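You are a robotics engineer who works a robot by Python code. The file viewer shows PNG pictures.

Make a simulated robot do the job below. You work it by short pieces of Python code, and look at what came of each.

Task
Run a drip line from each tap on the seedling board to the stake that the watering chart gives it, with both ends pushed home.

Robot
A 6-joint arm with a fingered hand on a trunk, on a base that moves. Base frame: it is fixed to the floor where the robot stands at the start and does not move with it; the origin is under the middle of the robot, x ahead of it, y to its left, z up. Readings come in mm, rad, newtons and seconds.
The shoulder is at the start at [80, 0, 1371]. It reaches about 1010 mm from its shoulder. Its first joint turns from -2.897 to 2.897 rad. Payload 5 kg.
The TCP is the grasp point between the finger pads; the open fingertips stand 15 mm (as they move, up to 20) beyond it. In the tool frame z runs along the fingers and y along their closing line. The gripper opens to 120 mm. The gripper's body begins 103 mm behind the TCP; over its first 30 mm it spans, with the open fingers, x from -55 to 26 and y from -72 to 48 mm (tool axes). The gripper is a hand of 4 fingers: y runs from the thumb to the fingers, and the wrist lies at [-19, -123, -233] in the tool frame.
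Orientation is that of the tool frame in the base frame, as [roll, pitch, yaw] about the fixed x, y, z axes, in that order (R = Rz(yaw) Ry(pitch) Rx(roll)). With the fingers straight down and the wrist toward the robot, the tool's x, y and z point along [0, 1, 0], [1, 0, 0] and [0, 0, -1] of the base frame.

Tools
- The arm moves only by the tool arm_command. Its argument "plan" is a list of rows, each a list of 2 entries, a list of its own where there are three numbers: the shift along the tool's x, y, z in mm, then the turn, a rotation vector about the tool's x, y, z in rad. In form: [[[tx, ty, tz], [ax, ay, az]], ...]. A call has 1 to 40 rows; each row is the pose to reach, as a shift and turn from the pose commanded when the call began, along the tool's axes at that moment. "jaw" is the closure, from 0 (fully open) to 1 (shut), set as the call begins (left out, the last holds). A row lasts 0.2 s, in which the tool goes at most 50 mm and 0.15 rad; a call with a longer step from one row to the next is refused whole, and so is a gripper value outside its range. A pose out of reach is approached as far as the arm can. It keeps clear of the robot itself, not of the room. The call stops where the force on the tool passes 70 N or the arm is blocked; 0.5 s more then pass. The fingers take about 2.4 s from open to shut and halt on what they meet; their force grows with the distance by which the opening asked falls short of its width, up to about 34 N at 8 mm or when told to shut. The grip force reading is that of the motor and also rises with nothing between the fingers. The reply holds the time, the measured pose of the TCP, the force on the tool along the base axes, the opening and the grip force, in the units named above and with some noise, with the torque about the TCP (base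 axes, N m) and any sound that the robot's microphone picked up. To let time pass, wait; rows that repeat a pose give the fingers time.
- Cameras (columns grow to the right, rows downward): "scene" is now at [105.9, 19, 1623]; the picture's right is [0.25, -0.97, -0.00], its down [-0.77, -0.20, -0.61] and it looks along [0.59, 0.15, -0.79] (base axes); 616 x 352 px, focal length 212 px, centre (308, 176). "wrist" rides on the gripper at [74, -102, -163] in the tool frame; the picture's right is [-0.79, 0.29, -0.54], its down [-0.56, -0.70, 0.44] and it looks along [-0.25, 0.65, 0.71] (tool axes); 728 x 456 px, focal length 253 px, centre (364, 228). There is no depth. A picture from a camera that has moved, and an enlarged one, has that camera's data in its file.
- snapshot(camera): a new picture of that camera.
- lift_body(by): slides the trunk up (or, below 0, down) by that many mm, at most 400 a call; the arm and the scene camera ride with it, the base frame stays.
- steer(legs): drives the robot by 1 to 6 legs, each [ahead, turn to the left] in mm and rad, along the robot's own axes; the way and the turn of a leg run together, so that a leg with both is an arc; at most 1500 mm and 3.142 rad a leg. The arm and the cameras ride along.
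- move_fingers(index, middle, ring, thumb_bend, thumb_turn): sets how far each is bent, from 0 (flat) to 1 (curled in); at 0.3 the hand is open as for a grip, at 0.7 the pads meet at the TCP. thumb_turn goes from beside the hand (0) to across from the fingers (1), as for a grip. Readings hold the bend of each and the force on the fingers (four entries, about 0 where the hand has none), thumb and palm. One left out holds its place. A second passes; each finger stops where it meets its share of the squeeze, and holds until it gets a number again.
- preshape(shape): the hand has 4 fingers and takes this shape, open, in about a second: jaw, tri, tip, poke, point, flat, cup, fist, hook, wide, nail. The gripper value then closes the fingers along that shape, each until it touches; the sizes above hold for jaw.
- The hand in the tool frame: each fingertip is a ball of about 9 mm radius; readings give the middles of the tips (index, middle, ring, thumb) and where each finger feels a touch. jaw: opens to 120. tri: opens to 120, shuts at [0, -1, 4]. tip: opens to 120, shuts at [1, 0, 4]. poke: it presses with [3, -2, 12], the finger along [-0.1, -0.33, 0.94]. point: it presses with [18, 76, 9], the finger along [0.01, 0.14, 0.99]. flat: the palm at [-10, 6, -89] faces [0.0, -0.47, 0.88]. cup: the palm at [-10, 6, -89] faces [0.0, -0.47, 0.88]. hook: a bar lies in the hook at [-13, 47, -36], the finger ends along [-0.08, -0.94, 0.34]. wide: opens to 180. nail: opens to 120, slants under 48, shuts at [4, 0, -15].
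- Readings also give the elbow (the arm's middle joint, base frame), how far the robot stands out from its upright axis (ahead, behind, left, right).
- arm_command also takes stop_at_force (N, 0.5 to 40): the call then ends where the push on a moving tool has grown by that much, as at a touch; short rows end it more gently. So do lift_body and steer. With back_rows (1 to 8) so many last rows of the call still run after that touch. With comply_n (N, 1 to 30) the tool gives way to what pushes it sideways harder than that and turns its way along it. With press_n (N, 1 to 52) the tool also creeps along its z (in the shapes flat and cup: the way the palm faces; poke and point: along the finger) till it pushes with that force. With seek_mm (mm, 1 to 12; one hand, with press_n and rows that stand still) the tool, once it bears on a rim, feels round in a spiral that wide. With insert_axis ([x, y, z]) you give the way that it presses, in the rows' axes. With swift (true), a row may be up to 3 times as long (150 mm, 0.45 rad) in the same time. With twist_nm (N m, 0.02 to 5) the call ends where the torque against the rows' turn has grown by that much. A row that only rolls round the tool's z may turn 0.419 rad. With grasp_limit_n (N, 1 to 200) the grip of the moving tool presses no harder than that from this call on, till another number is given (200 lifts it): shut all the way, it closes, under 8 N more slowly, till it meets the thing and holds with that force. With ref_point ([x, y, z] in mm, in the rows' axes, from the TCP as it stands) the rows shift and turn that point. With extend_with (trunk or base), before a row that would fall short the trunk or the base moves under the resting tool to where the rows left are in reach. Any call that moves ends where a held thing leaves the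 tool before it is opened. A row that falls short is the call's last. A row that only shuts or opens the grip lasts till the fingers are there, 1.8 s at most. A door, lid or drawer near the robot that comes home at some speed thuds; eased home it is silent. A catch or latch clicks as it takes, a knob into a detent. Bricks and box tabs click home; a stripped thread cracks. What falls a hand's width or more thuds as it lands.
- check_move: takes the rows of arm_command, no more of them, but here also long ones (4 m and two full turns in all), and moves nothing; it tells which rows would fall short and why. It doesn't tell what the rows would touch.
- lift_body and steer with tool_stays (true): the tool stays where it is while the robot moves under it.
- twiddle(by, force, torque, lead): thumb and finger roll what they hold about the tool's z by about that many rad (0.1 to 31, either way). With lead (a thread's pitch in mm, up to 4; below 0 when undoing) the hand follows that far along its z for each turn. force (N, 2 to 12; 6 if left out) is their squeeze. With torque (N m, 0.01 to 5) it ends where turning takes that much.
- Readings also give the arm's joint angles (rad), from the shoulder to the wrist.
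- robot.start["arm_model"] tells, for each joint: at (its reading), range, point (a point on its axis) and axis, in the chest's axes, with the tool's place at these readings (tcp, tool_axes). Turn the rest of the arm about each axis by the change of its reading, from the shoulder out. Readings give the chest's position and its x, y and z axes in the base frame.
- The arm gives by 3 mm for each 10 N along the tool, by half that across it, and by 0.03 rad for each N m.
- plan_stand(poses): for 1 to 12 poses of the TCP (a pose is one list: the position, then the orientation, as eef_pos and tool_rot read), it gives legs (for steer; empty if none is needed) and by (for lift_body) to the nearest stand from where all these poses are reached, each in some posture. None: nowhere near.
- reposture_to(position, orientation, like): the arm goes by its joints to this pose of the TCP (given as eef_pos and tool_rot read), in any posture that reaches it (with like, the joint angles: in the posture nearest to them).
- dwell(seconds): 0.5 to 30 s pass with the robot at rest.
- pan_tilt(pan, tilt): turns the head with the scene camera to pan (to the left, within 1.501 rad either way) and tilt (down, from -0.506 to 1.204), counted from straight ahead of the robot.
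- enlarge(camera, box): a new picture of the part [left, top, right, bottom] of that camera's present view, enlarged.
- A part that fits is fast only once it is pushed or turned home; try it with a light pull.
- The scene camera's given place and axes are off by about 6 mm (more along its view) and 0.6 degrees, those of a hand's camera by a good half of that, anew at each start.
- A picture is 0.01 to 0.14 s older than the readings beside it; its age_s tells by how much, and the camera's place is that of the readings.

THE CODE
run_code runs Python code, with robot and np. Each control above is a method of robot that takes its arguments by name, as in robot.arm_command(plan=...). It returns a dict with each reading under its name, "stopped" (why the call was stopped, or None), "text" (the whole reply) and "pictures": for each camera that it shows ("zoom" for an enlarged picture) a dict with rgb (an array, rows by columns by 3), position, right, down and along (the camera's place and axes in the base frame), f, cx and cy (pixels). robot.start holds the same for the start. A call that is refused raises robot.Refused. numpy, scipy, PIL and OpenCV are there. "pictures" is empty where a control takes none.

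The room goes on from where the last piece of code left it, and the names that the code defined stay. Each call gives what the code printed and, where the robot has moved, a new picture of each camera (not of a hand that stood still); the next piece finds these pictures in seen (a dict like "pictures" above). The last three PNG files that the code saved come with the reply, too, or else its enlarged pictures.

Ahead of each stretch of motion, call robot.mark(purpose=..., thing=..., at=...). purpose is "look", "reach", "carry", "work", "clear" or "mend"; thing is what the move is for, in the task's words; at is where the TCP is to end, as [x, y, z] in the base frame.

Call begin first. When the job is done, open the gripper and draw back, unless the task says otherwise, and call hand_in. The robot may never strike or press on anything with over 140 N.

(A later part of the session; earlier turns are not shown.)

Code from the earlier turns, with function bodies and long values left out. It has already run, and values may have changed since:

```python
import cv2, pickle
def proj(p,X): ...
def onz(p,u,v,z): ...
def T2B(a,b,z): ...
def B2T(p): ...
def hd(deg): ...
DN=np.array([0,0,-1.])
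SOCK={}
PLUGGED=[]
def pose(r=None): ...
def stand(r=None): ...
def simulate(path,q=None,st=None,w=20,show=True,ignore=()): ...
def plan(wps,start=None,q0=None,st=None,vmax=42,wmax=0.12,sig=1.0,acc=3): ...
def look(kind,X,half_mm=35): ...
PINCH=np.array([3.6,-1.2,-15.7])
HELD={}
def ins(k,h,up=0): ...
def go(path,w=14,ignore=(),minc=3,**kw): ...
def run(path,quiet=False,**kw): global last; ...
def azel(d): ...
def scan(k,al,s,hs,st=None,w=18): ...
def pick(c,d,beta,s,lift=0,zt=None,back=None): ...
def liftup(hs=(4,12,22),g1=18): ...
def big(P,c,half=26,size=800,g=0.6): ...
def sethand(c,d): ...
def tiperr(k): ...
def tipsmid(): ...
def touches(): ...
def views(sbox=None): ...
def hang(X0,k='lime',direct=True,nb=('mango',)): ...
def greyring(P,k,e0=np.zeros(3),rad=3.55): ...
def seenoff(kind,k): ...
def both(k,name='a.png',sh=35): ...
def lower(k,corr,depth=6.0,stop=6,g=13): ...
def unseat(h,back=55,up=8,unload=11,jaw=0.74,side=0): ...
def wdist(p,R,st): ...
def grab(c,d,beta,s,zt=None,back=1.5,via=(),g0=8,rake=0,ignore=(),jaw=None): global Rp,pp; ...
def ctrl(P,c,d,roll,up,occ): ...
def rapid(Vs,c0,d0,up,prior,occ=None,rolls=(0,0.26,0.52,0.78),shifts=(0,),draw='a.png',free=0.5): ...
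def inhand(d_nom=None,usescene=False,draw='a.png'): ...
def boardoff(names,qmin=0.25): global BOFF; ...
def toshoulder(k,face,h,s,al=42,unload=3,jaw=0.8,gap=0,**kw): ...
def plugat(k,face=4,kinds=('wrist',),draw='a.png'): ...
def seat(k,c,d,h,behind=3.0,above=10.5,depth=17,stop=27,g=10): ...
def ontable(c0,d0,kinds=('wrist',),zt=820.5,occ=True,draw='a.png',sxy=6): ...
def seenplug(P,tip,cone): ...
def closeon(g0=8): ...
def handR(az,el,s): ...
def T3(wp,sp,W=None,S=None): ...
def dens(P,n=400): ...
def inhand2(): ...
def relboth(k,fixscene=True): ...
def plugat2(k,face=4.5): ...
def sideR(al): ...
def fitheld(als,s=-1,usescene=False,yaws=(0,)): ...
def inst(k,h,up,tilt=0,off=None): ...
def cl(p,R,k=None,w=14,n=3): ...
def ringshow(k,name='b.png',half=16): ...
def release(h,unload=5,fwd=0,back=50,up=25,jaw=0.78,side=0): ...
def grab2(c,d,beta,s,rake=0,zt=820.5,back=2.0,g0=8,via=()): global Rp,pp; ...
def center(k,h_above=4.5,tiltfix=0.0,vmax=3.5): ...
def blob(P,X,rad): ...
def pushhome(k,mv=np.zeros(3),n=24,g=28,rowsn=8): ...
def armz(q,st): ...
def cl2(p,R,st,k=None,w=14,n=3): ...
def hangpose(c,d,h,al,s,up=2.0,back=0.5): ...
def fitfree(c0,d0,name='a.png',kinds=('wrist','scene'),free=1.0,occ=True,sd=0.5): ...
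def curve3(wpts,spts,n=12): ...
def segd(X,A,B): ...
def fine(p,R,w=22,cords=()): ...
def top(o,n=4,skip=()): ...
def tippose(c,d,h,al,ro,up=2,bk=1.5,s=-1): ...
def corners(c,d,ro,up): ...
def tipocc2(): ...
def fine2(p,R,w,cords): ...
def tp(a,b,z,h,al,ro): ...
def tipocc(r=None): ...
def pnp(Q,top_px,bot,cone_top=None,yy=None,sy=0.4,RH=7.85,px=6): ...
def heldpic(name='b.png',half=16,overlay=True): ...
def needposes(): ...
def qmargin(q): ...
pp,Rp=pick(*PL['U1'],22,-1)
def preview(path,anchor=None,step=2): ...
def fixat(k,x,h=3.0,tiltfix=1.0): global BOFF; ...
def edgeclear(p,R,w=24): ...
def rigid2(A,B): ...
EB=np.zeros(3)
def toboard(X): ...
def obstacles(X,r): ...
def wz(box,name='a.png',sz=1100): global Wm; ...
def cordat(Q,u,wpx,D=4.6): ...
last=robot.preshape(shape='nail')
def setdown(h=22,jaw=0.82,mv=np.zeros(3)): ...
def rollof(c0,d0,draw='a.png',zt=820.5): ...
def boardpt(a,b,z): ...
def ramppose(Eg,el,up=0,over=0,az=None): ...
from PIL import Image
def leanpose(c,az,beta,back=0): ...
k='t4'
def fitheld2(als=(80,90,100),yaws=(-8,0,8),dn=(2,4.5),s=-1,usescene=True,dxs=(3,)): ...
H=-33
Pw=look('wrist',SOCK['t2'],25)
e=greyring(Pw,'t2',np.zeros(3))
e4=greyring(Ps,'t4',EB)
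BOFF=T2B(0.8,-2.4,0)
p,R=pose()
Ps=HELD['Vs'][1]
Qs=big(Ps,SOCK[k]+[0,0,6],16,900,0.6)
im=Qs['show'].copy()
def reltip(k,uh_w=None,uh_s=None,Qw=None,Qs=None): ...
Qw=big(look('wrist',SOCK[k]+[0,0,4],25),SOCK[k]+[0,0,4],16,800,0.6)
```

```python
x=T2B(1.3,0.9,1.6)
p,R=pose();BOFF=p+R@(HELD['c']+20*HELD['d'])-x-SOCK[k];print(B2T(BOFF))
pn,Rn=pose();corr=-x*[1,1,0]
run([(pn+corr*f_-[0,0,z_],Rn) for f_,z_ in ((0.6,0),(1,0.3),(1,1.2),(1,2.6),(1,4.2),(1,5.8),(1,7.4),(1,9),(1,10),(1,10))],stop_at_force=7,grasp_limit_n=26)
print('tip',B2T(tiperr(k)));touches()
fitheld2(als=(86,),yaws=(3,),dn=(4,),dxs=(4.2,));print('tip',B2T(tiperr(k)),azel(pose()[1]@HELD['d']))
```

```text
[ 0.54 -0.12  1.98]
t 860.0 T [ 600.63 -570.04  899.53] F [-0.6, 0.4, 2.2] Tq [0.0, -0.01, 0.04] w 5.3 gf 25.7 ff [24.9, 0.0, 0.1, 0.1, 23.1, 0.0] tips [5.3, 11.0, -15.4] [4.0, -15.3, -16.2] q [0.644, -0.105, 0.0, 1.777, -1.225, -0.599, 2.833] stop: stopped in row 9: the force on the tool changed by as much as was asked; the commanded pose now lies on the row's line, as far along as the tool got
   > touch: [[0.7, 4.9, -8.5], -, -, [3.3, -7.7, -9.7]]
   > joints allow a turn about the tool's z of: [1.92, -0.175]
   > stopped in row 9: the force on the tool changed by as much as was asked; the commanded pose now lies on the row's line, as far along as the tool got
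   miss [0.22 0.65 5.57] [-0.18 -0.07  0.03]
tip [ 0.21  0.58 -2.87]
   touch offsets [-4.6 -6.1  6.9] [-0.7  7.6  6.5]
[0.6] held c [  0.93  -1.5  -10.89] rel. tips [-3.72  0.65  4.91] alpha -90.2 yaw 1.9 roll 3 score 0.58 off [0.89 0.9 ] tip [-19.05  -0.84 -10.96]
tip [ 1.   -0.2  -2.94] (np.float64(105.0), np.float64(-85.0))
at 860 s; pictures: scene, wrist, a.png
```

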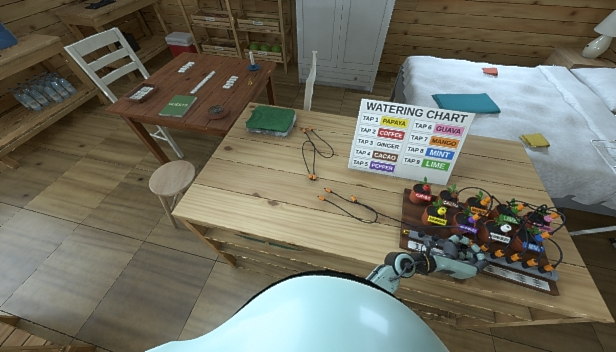

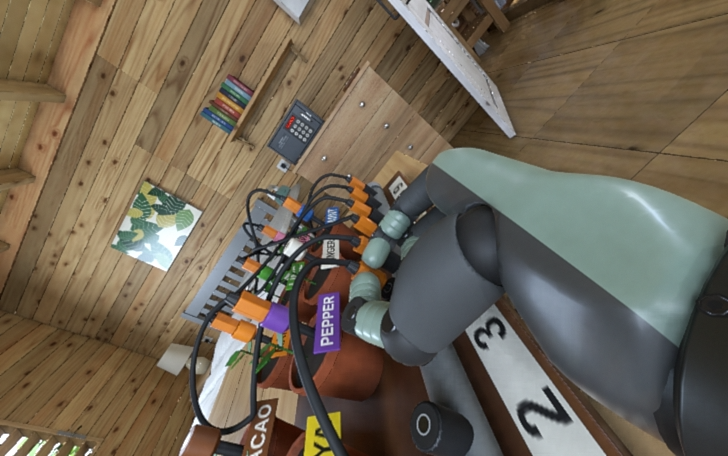

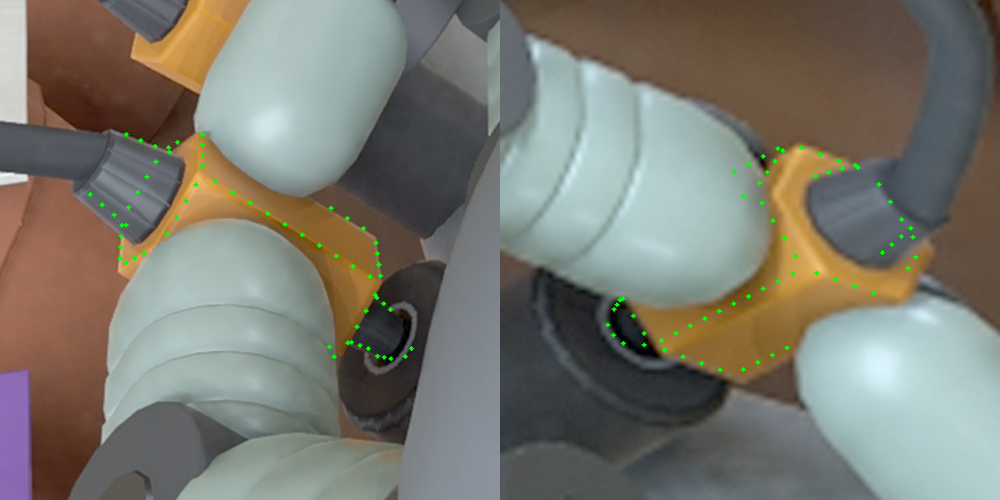

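```python
pn,Rn=pose();mv=hd(110)*1.3
run([(pn+mv*min(1,z_/4)-[0,0,z_],Rn) for z_ in (1.5,3,5,7,9,11,12.5,13,13)],stop_at_force=26,grasp_limit_n=34)
print('tip',B2T(tiperr(k)),'tips mid',B2T(tipsmid()-SOCK[k]-BOFF));touches()
V,Q=heldpic(overlay=False,half=20)
```

```text
t 861.9 T [ 598.92 -569.25  894.04] F [0.1, -3.7, 20.6] Tq [0.05, 0.19, 0.04] w 3.9 gf 34.0 ff [35.8, 0.0, 0.0, 0.0, 32.5, 0.1] tips [6.8, 11.0, -14.3] [5.8, -15.1, -16.3] q [0.642, -0.105, 0.0, 1.754, -1.267, -0.588, 2.88] stop: None
   > touch: [[3.5, 4.6, -8.8], -, -, [5.7, -7.8, -8.9]]
   > joints allow a turn about the tool's z of: [2.094, -0.175]
   miss [-1.27 -0.43  7.52] [-0.16 -0.28  0.03]
tip [-0.66  0.51 -8.49] tips mid [-3.69  1.17 17.07]
   touch offsets [-3.3 -6.4  5.5] [-0.1  7.3  7.4]
at 862 s; pictures: scene, wrist, b.png
```

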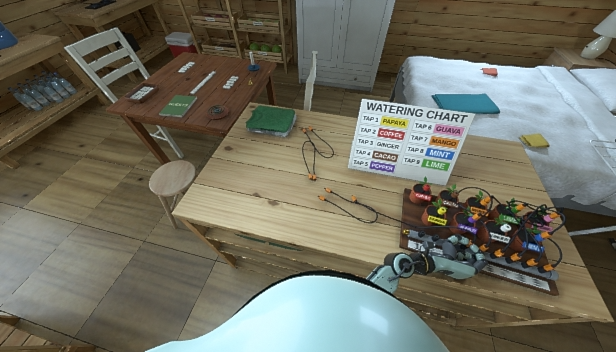

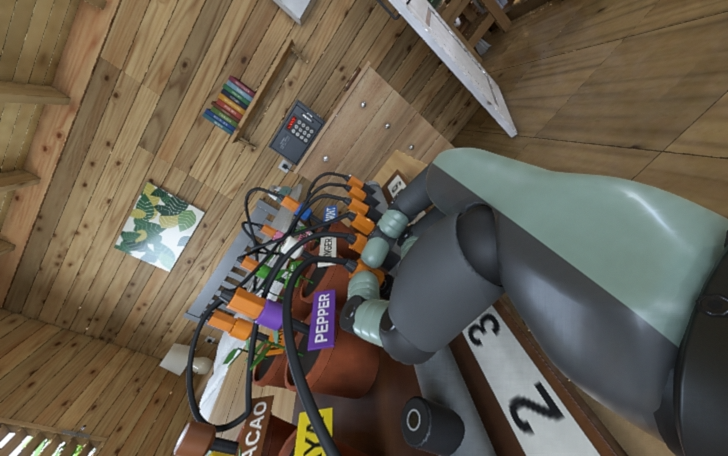

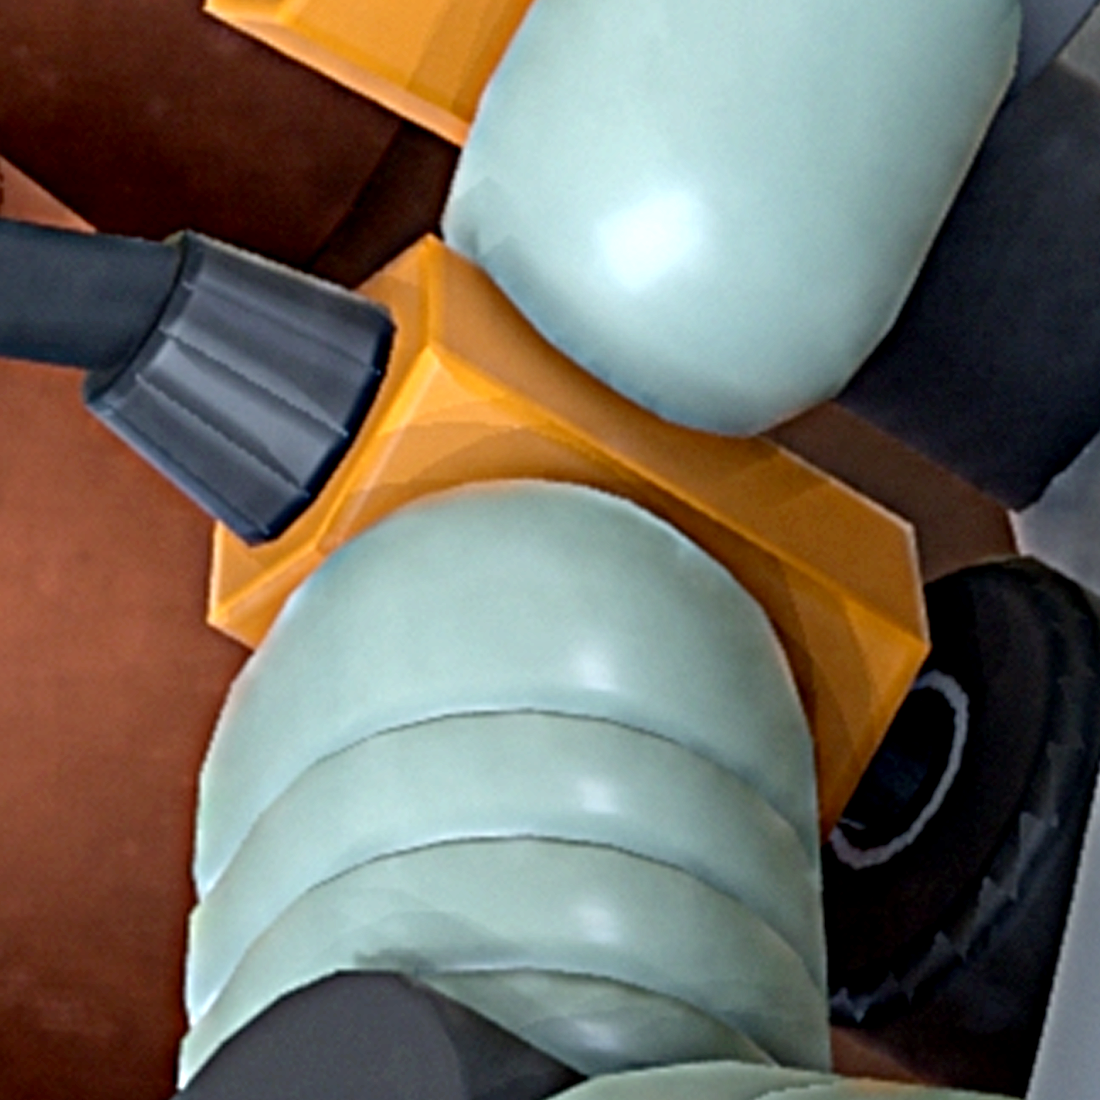

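```python
pn,Rn=pose()
run([(pn-[0,0,z_],Rn) for z_ in (1.3,2.6,3.8,4.2,4.2,4.2)],grasp_limit_n=34)
print('tip',B2T(tiperr(k)),'tips mid',B2T(tipsmid()-SOCK[k]-BOFF));touches()
V,Q=heldpic(overlay=False,half=20)
```

```text
t 863.2 T [ 599.56 -570.72  890.32] F [0.4, -2.8, 20.3] Tq [0.01, 0.1, 0.0] w 3.9 gf 34.0 ff [36.2, 0.1, 0.0, 0.1, 33.7, 0.0] tips [6.8, 11.0, -14.3] [5.8, -15.1, -16.3] q [0.644, -0.105, 0.0, 1.742, -1.288, -0.583, 2.904] stop: None
   > mean force: [-0.86, -2.34, 21.01]
   > touch: [[3.6, 5.2, -9.1], -, -, [5.5, -7.8, -8.9]]
   > joints allow a turn about the tool's z of: [2.094, 0.0]
   > heard: snap
   miss [ 0.65 -1.46  0.48] [-0.07 -0.17  0.12]
tip [  0.02  -1.02 -12.25] tips mid [-3.08 -0.3  13.3 ]
   touch offsets [-3.2 -5.8  5.2] [-0.3  7.3  7.4]
at 863 s; pictures: scene, wrist, b.png
```

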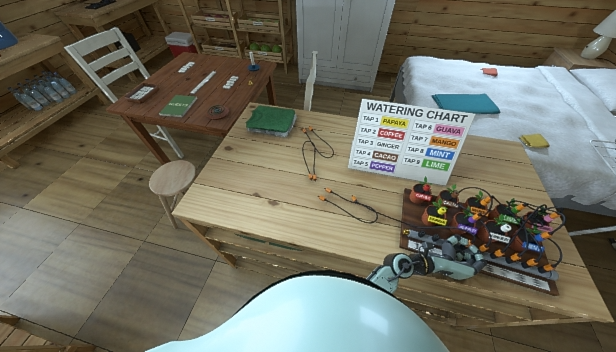

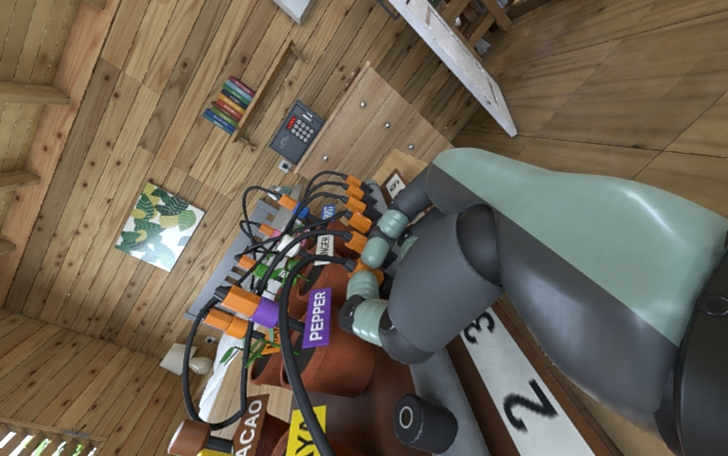

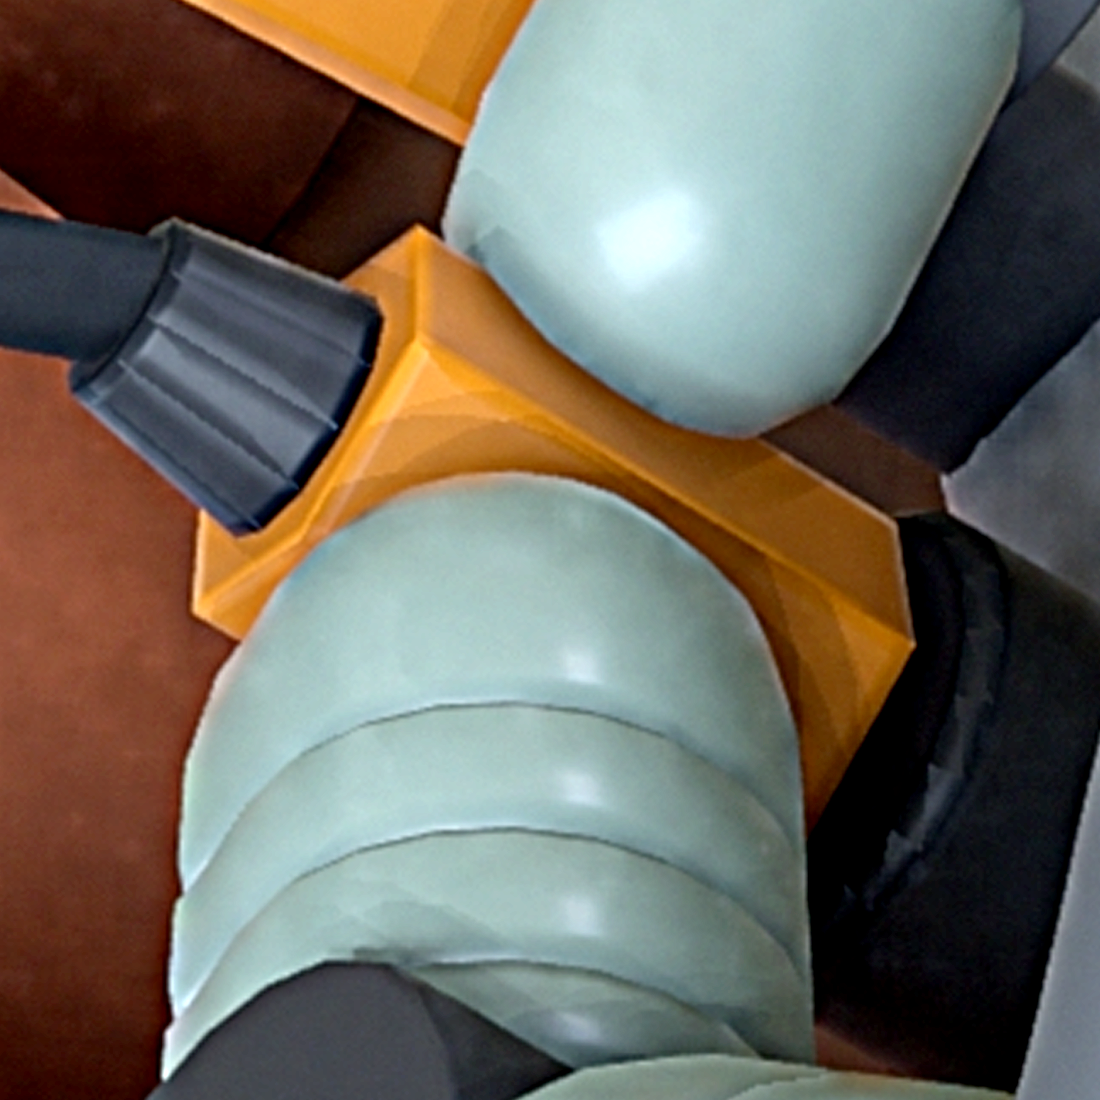

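```python
pn,Rn=pose()
for f_,z_ in ((0,0),(0.06,0.05),(0.22,0.2),(0.47,0.42),(1,1)):
    print(cl2(pn+(hd(H+90)*0-hd(H)*42)*f_+[0,0,3+30*z_],Rn,stand(),k='t4',w=25))
release(H,unload=10,back=42,up=30,jaw=0.81)
PLUGGED.append('t4')
W,Sm=views([260,130,560,290])
```

```text
(array([ 0.64, -0.1 ,  1.75, -1.28, -0.59,  2.89]), [('pipe', 6.0), ('t3', 6.8), ('t5', 11.2)])
(array([ 0.64, -0.11,  1.76, -1.27, -0.59,  2.88]), [('pipe', 8.3), ('t3', 8.3), ('board', 13.3)])
(array([ 0.64, -0.12,  1.79, -1.25, -0.59,  2.86]), [('t3', 12.9), ('pipe', 14.9), ('board', 17.9)])
(array([ 0.64, -0.15,  1.83, -1.22, -0.6 ,  2.83]), [('t3', 19.3), ('board', 24.7), ('pipe', 25.8)])
(array([ 0.65, -0.2 ,  1.93, -1.16, -0.61,  2.75]), [('t3', 40.3), ('t2', 45.7), ('board', 47.1)])
t 865.5 T [ 564.29 -547.12  922.33] F [-0.1, 0.1, -0.7] Tq [-0.01, 0.02, 0.02] w 23.7 gf 0.0 ff [0.0, 0.0, 0.1, 0.0, 0.0, 0.0] tips [3.7, 21.1, -15.2] [3.1, -21.5, -17.3] q [0.648, -0.209, 0.0, 1.943, -1.14, -0.62, 2.73] stop: None
   > joints allow a turn about the tool's z of: [1.92, -0.349]
   miss [-0.06  0.73 -7.99] [ 0.42  0.67 -0.2 ]
at 866 s; pictures: scene, wrist, w.png, s.png
```

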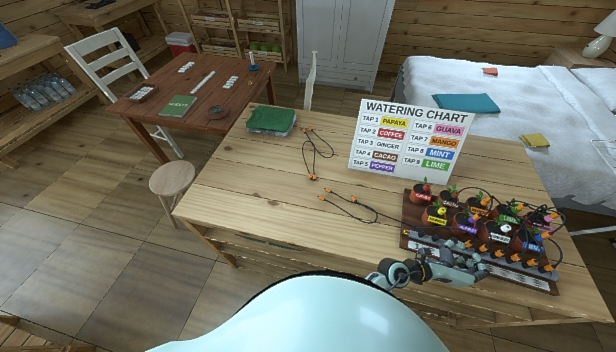

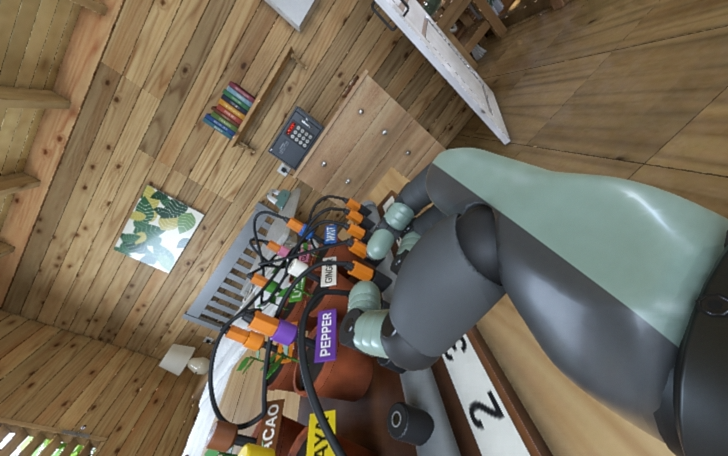

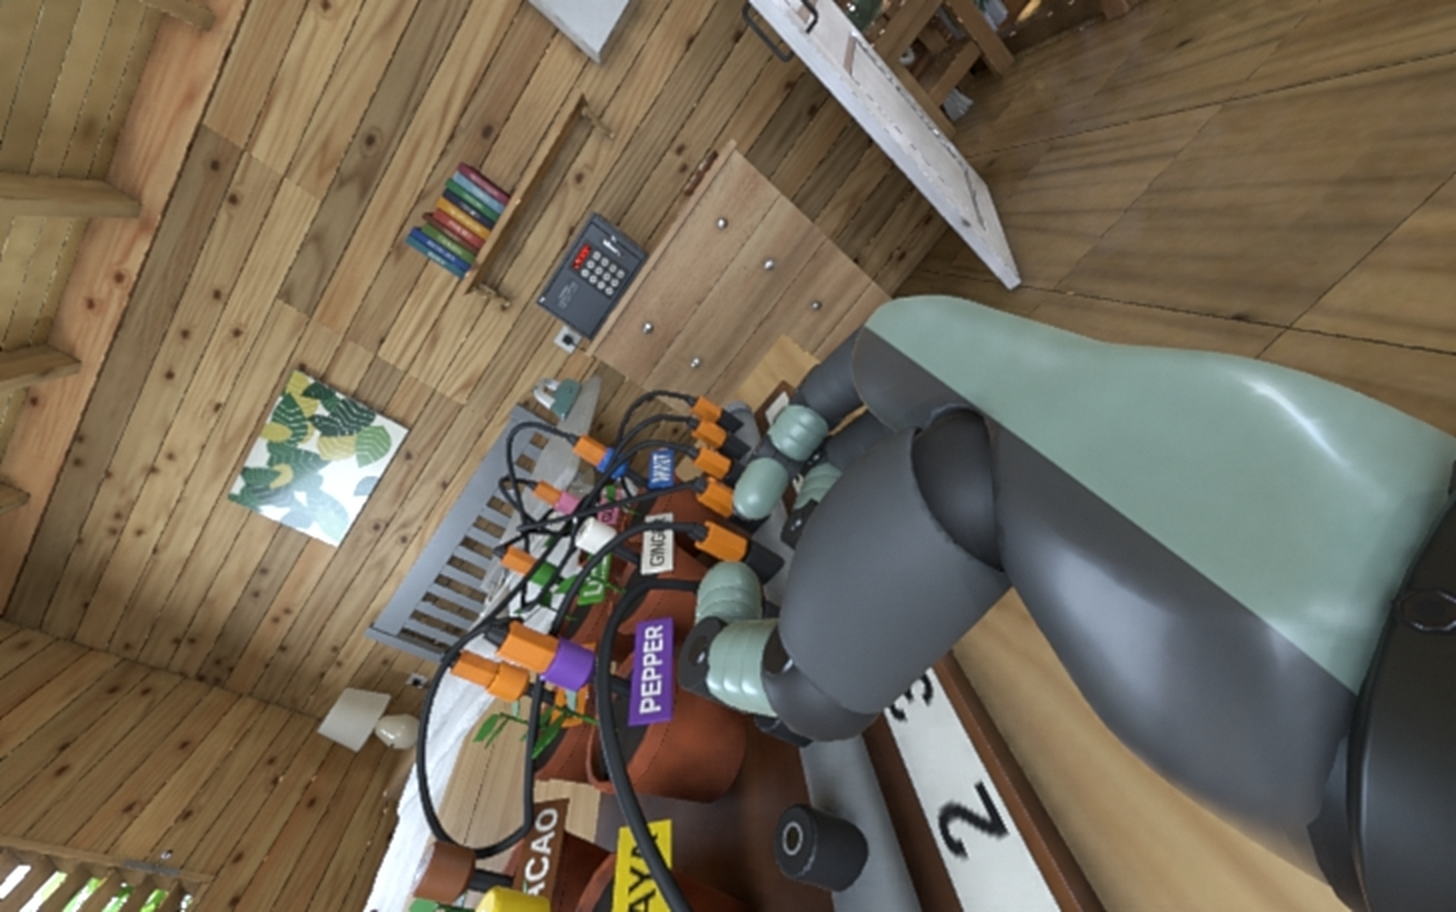

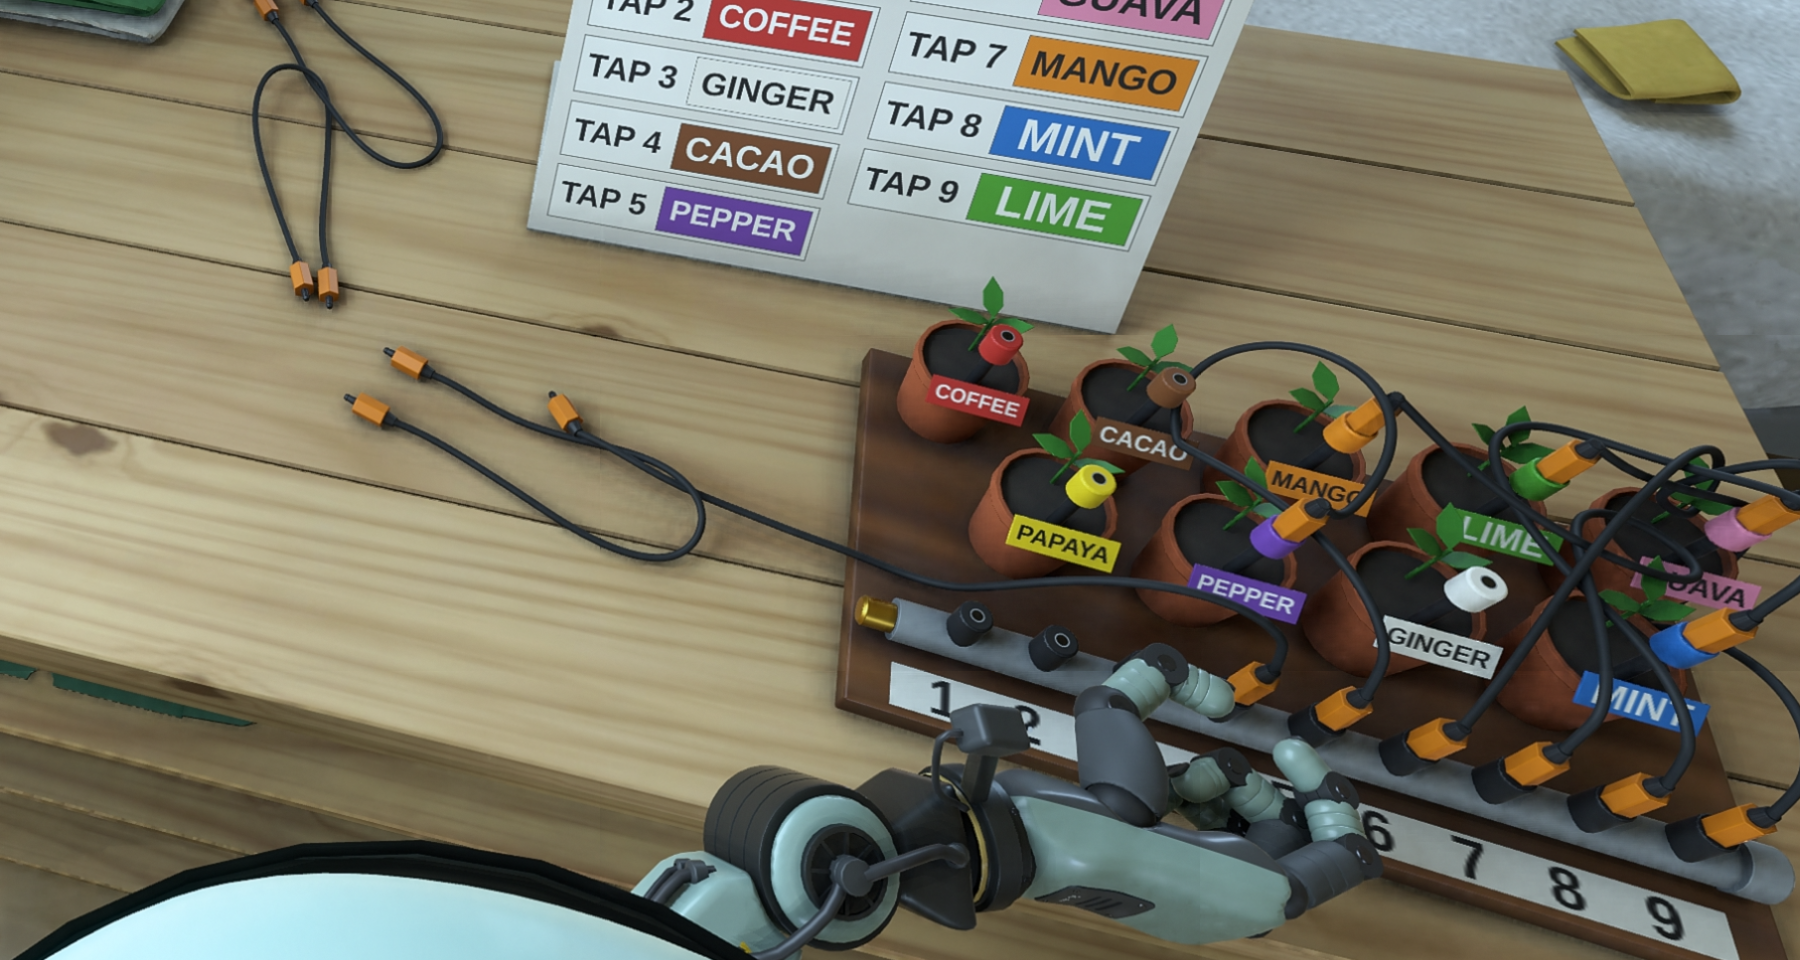

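```python
for nm,u,v in (('V2',564,411),('Wfar',407,362),('Wnear',370,409),('S1',303,276),('S2',329,283)):
    print(nm,B2T(onz(Sm,u,v,828)))
Pz=look('scene',T2B(690,-180,822),95);Image.fromarray(Pz['rgb']).resize((1848,1056),Image.LANCZOS).save('c.png')
for kk in ('cacao','ginger'):
  for s_,al in ((1,80),(-1,35)):
    print(kk,s_,al);scan(kk,al,s_,(20,0,-20,-40,-60,-75,-90))
```

```text
V2 [ 716.98 -190.33  828.  ]
Wfar [730.72 -78.91 828.  ]
Wnear [686.9  -61.49 828.  ]
S1 [787.03   9.7  828.  ]
S2 [785.31 -10.37 828.  ]
cacao 1 80
  h 20 unreachable
  h 0 [ 0.62  1.09  1.44 -1.66 -2.91] [('pepper', -24), ('t6', -9), ('t5', -2)]
  h -20 [ 0.39  1.47  1.34 -1.32 -2.69] [('pepper', -5), ('papaya', 3), ('leaf papaya', 7)]
  h -40 [ 0.23  1.71  1.08 -0.94 -2.45] [('papaya', 4), ('leaf papaya', 9), ('coffee', 9)]
  h -60 [ 0.15  1.82  0.5  -0.6  -1.92] [('coffee', 1), ('papaya', 4), ('leaf cacao', 9)]
  h -75 [ 0.16  1.81 -0.26 -0.55 -1.22] [('coffee', 2), ('papaya', 5), ('leaf coffee', 8)]
  h -90 [ 0.23  1.72 -0.85 -0.73 -0.68] [('coffee', 3), ('leaf coffee', 8), ('leaf cacao', 9)]
cacao -1 35
  h 20 [ 0.4   1.8   0.12 -1.34  0.74] [('leaf pepper', 8), ('pepper', 9), ('leaf cacao', 15)]
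  h 0 [ 0.38  1.83 -0.25 -1.38  1.13] [('pepper', 0), ('leaf pepper', 8), ('leaf cacao', 18)]
  h -20 [ 0.42  1.75 -0.58 -1.51  1.5 ] [('leaf pepper', 9), ('pepper', 11), ('leaf papaya', 16)]
  h -40 [ 0.53  1.57 -0.81 -1.69  1.83] [('leaf papaya', 13), ('leaf cacao', 14), ('leaf pepper', 19)]
  h -60 [ 0.68  1.3  -0.91 -1.88  2.15] [('leaf papaya', 9), ('leaf cacao', 11), ('papaya', 22)]
  h -75 [ 0.83  1.02 -0.9  -1.99  2.43] [('leaf papaya', 8), ('leaf cacao', 10), ('papaya', 22)]
  h -90 [ 1.04  0.59 -0.79 -2.03  2.79] [('leaf papaya', 8), ('leaf cacao', 9), ('coffee', 29)]
ginger 1 80
  h 20 unreachable
  h 0 unreachable
  h -20 [ 0.59  1.13  1.43 -1.55 -2.87] [('leaf ginger', 13), ('pepper', 20), ('t5', 32)]
  h -40 [ 0.38  1.49  1.29 -1.19 -2.65] [('pepper', 8), ('leaf ginger', 11), ('leaf pepper', 17)]
  h -60 [ 0.24  1.7   0.96 -0.81 -2.35] [('pepper', -9), ('leaf ginger', 9), ('leaf pepper', 10)]
  h -75 [ 0.19  1.76  0.45 -0.58 -1.89] [('pepper', -13), ('leaf pepper', 8), ('leaf ginger', 9)]
  h -90 [ 0.21  1.75 -0.31 -0.54 -1.17] [('pepper', -17), ('leaf pepper', 8), ('leaf ginger', 9)]
ginger -1 35
  h 20 [ 0.49  1.65  0.36 -1.35  0.46] [('leaf ginger', 15), ('mint', 26), ('pot ginger', 42)]
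  h 0 [ 0.42  1.75  0.   -1.32  0.86] [('leaf ginger', 18), ('mint', 27), ('pepper', 33)]
  h -20 [ 0.42  1.75 -0.36 -1.39  1.25] [('leaf ginger', 17), ('pepper', 21), ('leaf pepper', 36)]
  h -40 [ 0.49  1.64 -0.66 -1.54  1.62] [('leaf ginger', 14), ('pepper', 22), ('t6', 33)]
  h -60 [ 0.62  1.42 -0.84 -1.72  1.95] [('leaf ginger', 11), ('pepper', 27), ('mango', 36)]
  h -75 [ 0.74  1.18 -0.9  -1.85  2.2 ] [('leaf ginger', 10), ('pepper', 24), ('mango', 26)]
  h -90 [ 0.91  0.86 -0.88 -1.95  2.5 ] [('leaf ginger', 9), ('pepper', 15), ('mango', 22)]
at 866 s; pictures: c.png
```

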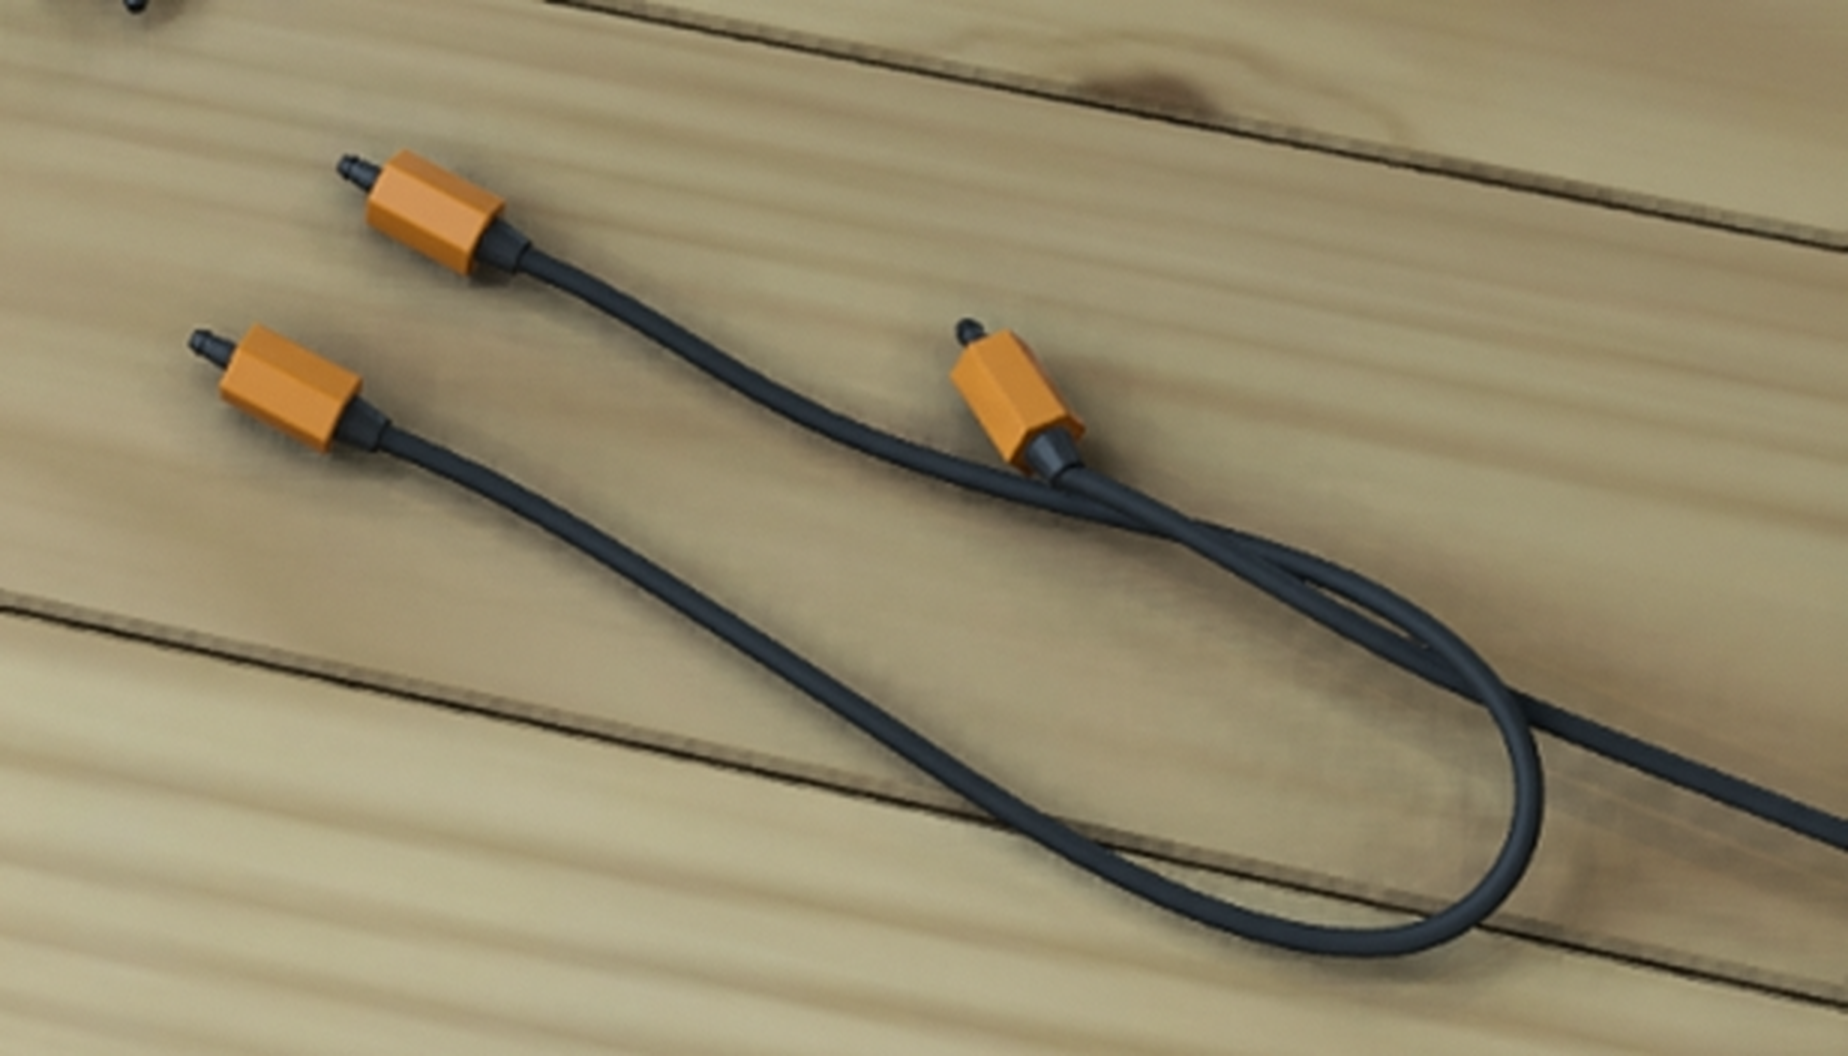

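```python
Pz=look('scene',T2B(687,-61,827),40)
c,d=ontable(T2B(686.9,-61.5,827.5),hd(72),kinds=('scene',),occ=False)
cW,dW=c.copy(),d.copy()
ph,Rh=pick(cW,dW,14,1,lift=26,zt=820.5);print(cl2(ph,Rh,stand(),w=26))
path=plan([(T2B(570,-500,965),None),(T2B(625,-350,985),None),(T2B(680,-140,915),None),(ph,Rh,'j')],vmax=42,wmax=0.135,sig=1.0)
preview(path,step=3);simulate(path,w=26)
```

```text
plug [686.66 -62.13 827.81] [74.4  4.5] score 0.85 [0. 0.]
(array([-0.12, -0.01,  2.14, -0.08, -1.44,  0.48]), [('table', 27.0), ('chart', 176.0), ('board', 243.9)])
[ 566. -536.  931.] wrist [ 434. -308.  940.] low 878  barb [120. -85.] [ 0.63 -0.22  1.99 -1.1  -0.64  2.66]
[ 592. -440.  972.] wrist [ 423. -240. 1005.] low 939  barb [176. -75.] [ 0.43 -0.31  2.25 -0.89 -0.8   2.2 ]
[ 629. -333.  976.] wrist [ 421. -187. 1051.] low 957  barb [-164.  -60.] [ 0.22 -0.32  2.4  -0.67 -0.97  1.74]
[ 653. -244.  950.] wrist [ 434. -157. 1069.] low 945  barb [-149.  -45.] [ 0.08 -0.27  2.42 -0.49 -1.11  1.36]
[ 673. -164.  922.] wrist [ 463. -132. 1078.] low 921  barb [-132.  -32.] [-0.02 -0.18  2.38 -0.32 -1.24  1.  ]
[ 684. -100.  877.] wrist [ 506. -112. 1072.] low 880  barb [-116.  -20.] [-0.09 -0.08  2.26 -0.17 -1.36  0.68]
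[688. -64. 843.] wrist [ 543.  -97. 1061.] low 847  barb [-105.  -14.] [-0.12 -0.01  2.14 -0.08 -1.44  0.48]
[688. -64. 843.] wrist [ 543.  -97. 1061.] low 847  barb [-105.  -14.] [-0.12 -0.01  2.14 -0.08 -1.44  0.48]
rows 19 ikerr 0.0 margin 0.14 dq 0.17 min|j6| 0.64 wd 476 qend [-0.12 -0.01  2.14 -0.08 -1.44  0.48] [('table', (27, 18)), ('t4', (38, 0)), ('t2', (48, 0)), ('t3', (48, 0))]
at 866 s; pictures: a.png
```

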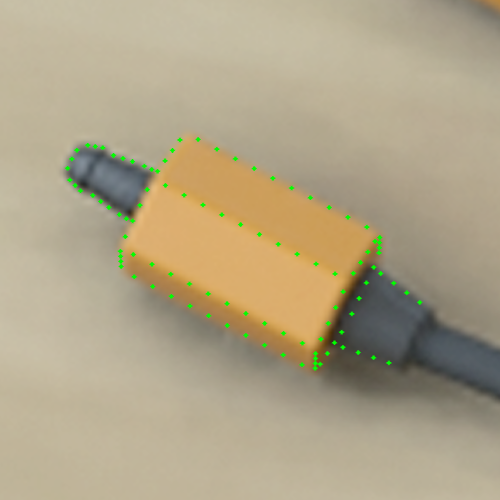

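```python
path=plan([(T2B(578,-525,965),None),(T2B(640,-440,1015),None),(T2B(690,-300,985),None),(T2B(700,-130,905),None),(ph,Rh,'j')],vmax=42,wmax=0.135,sig=1.0)
preview(path,step=3)
robot.mark(purpose='reach',thing='drip line end (line for tap 3)',at=(ph-[0,0,26]).round().tolist())
go(path+[path[-1]],w=26,jaw=0.80)
c,d=ontable(cW,dW);cW,dW=c.copy(),d.copy();c,d,r=rollof(c,d,draw='b.png')
```

```text
[ 569. -540.  933.] wrist [ 437. -311.  940.] low 879  barb [117. -85.] [ 0.63 -0.21  1.98 -1.11 -0.64  2.67]
[ 618. -469.  995.] wrist [ 453. -263. 1012.] low 954  barb [178. -79.] [ 0.46 -0.2   2.19 -0.91 -0.79  2.25]
[ 666. -366.  999.] wrist [ 462. -208. 1055.] low 975  barb [-164.  -64.] [ 0.26 -0.19  2.31 -0.7  -0.95  1.8 ]
[ 691. -273.  972.] wrist [ 469. -171. 1074.] low 962  barb [-151.  -49.] [ 0.12 -0.17  2.35 -0.52 -1.09  1.42]
[ 696. -192.  934.] wrist [ 481. -144. 1079.] low 932  barb [-136.  -35.] [ 0.02 -0.14  2.34 -0.36 -1.21  1.08]
[ 697. -121.  894.] wrist [ 507. -119. 1077.] low 896  barb [-121.  -24.] [-0.06 -0.07  2.27 -0.21 -1.33  0.77]
[689. -70. 848.] wrist [ 538. -100. 1063.] low 853  barb [-107.  -15.] [-0.12 -0.01  2.16 -0.09 -1.42  0.51]
[688. -64. 843.] wrist [ 543.  -97. 1061.] low 847  barb [-105.  -14.] [-0.12 -0.01  2.14 -0.08 -1.44  0.48]
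rows 21 ikerr 0.0 margin 0.21 dq 0.16 min|j6| 0.64 wd 479 qend [-0.12 -0.01  2.14 -0.08 -1.44  0.48] [('table', (27, 19)), ('t4', (35, 0)), ('t3', (47, 0)), ('t2', (50, 0))]
t 869.9 T [687.65 -62.39 841.09] F [-0.5, 0.7, 0.7] Tq [0.01, 0.0, 0.0] w 23.6 gf 0.1 ff [0.1, 0.1, 0.1, 0.0, 0.0, 0.0] tips [3.7, 21.1, -15.2] [3.1, -21.5, -17.3] q [-0.133, -0.01, 0.0, 2.142, -0.093, -1.428, 0.496] stop: None
   > joints allow a turn about the tool's z of: [1.047, -2.094]
   miss [-0.08  1.85 -1.54] [ 0.01 -0.31 -0.28]
plug [687.88 -62.56 828.48] [71.8  0.2] score 0.82 [0. 0.]
plug [687.72 -62.49 828.75] (np.float64(72.0), np.float64(0.6)) score 0.79 rel tips (tool) [-6.46 -0.08 28.2 ] roll (+: top toward index; 30 = flats) 22
at 870 s; pictures: scene, wrist, a.png, b.png
```

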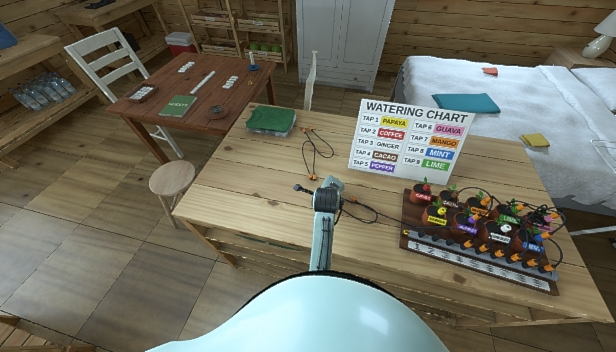

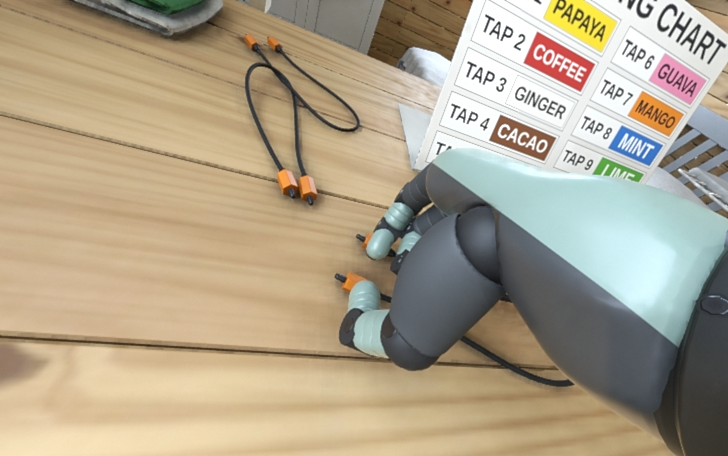

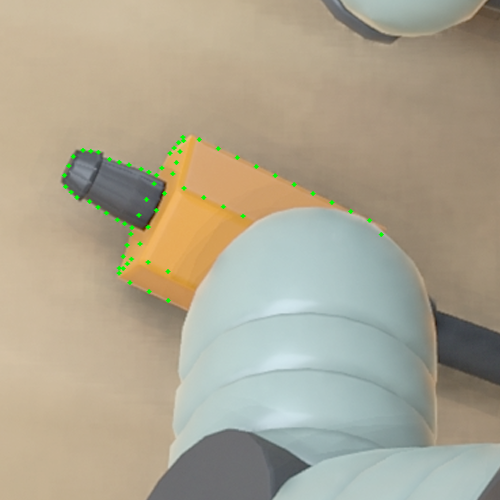

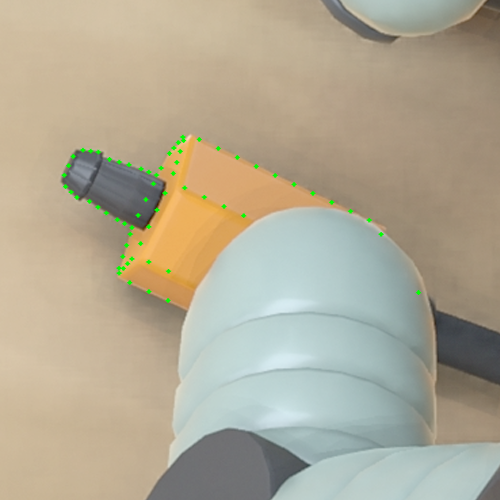

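```python
ok=grab2(cW,dW,14,1,back=2.5)
if ok:
    liftup(hs=(4,12,24),g1=24);touches();fitheld2(als=(72,80,88),yaws=(0,),dn=(2,4.5),s=1,usescene=False,dxs=(2.5,))
```

```text
rows 4 ikerr 0.0 margin 0.43 dq 0.02 min|j6| 1.36 wd 445 qend [-0.14 -0.03  2.09 -0.12 -1.36  0.55] [('chart', (162, 3)), ('board', (236, 3)), ('pipe', (240, 3)), ('pot coffee', (252, 3))]
down: off [-0.03  0.41  6.65] F [-0.3, 0.3, 5.5] [5.2, 0.0, 0.0, 0.0, 0.0, 0.0] ['mean force: [-1.61, 0.79, 5.44]', 'touch: [[0.3, 41.8, -12.0], -, -, -]']
NAILS NOT ON THE TABLE
at 872 s; pictures: scene, wrist
```

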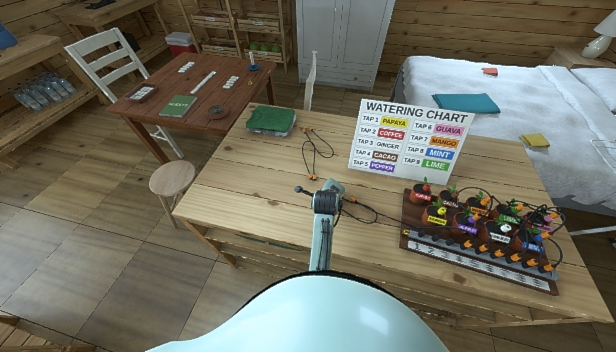

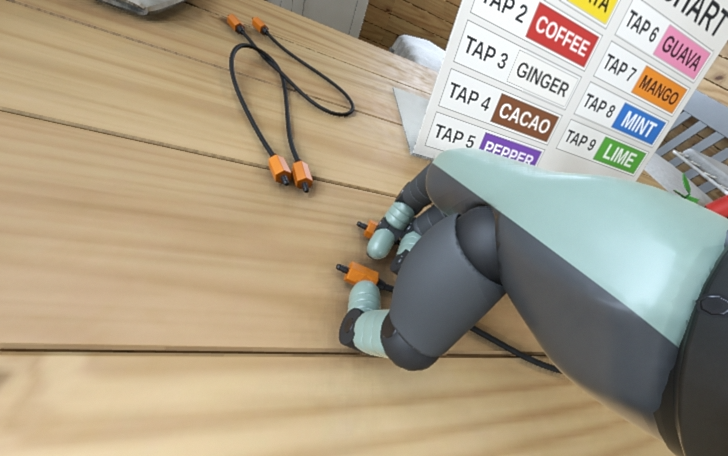

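```python
def rakeon(pp,Rp,r,pts=None,g0=8):
    y=Rp[:,1]*[1,1,0];y/=np.linalg.norm(y)
    pts=pts or ((2.5,7.5),(5,6.5),(0.65*r,5),(0.9*r,3.2),(r,1.5))
    pn,Rn=pose();off=np.array([0,0,0.])
    run([(pp-y*s_+[0,0,z_+2],Rp) for s_,z_ in pts],quiet=True)
    p0,Rq=pose();e=(pp-y*r-p0)*[1,1,0]
    run([(p0+e,Rq)]*4,press_n=3,insert_axis=(Rq.T@DN).tolist(),quiet=True);p,R=pose();ff=last['finger forces']
    print('down: off',B2T(p-(pp-y*r)),ff,[l for l in last['text'].split('\n') if l.startswith(('touch','mean'))]);return (p-pp)[2]<1.2
ok=rakeon(pp,Rp,13)
c,d=ontable(cW+T2B(-8,2,0),dW);p,R=pose();print(R.T@(c-p)-PINCH,R.T@d)
```

```text
down: off [-0.08 -0.46 -2.93] [0.2, 0.1, 0.1, 0.0, 1.0, 0.0] ['mean force: [0.02, -0.12, 0.34]', 'touch: [-, -, -, [-3.0, -23.8, -6.4]]']
plug [681.57 -60.91 829.65] [74.8  2.7] score 0.90 [0. 0.]
[2.17 6.19 0.78] [ 0.98 -0.08  0.19]
at 875 s; pictures: scene, wrist, a.png
```

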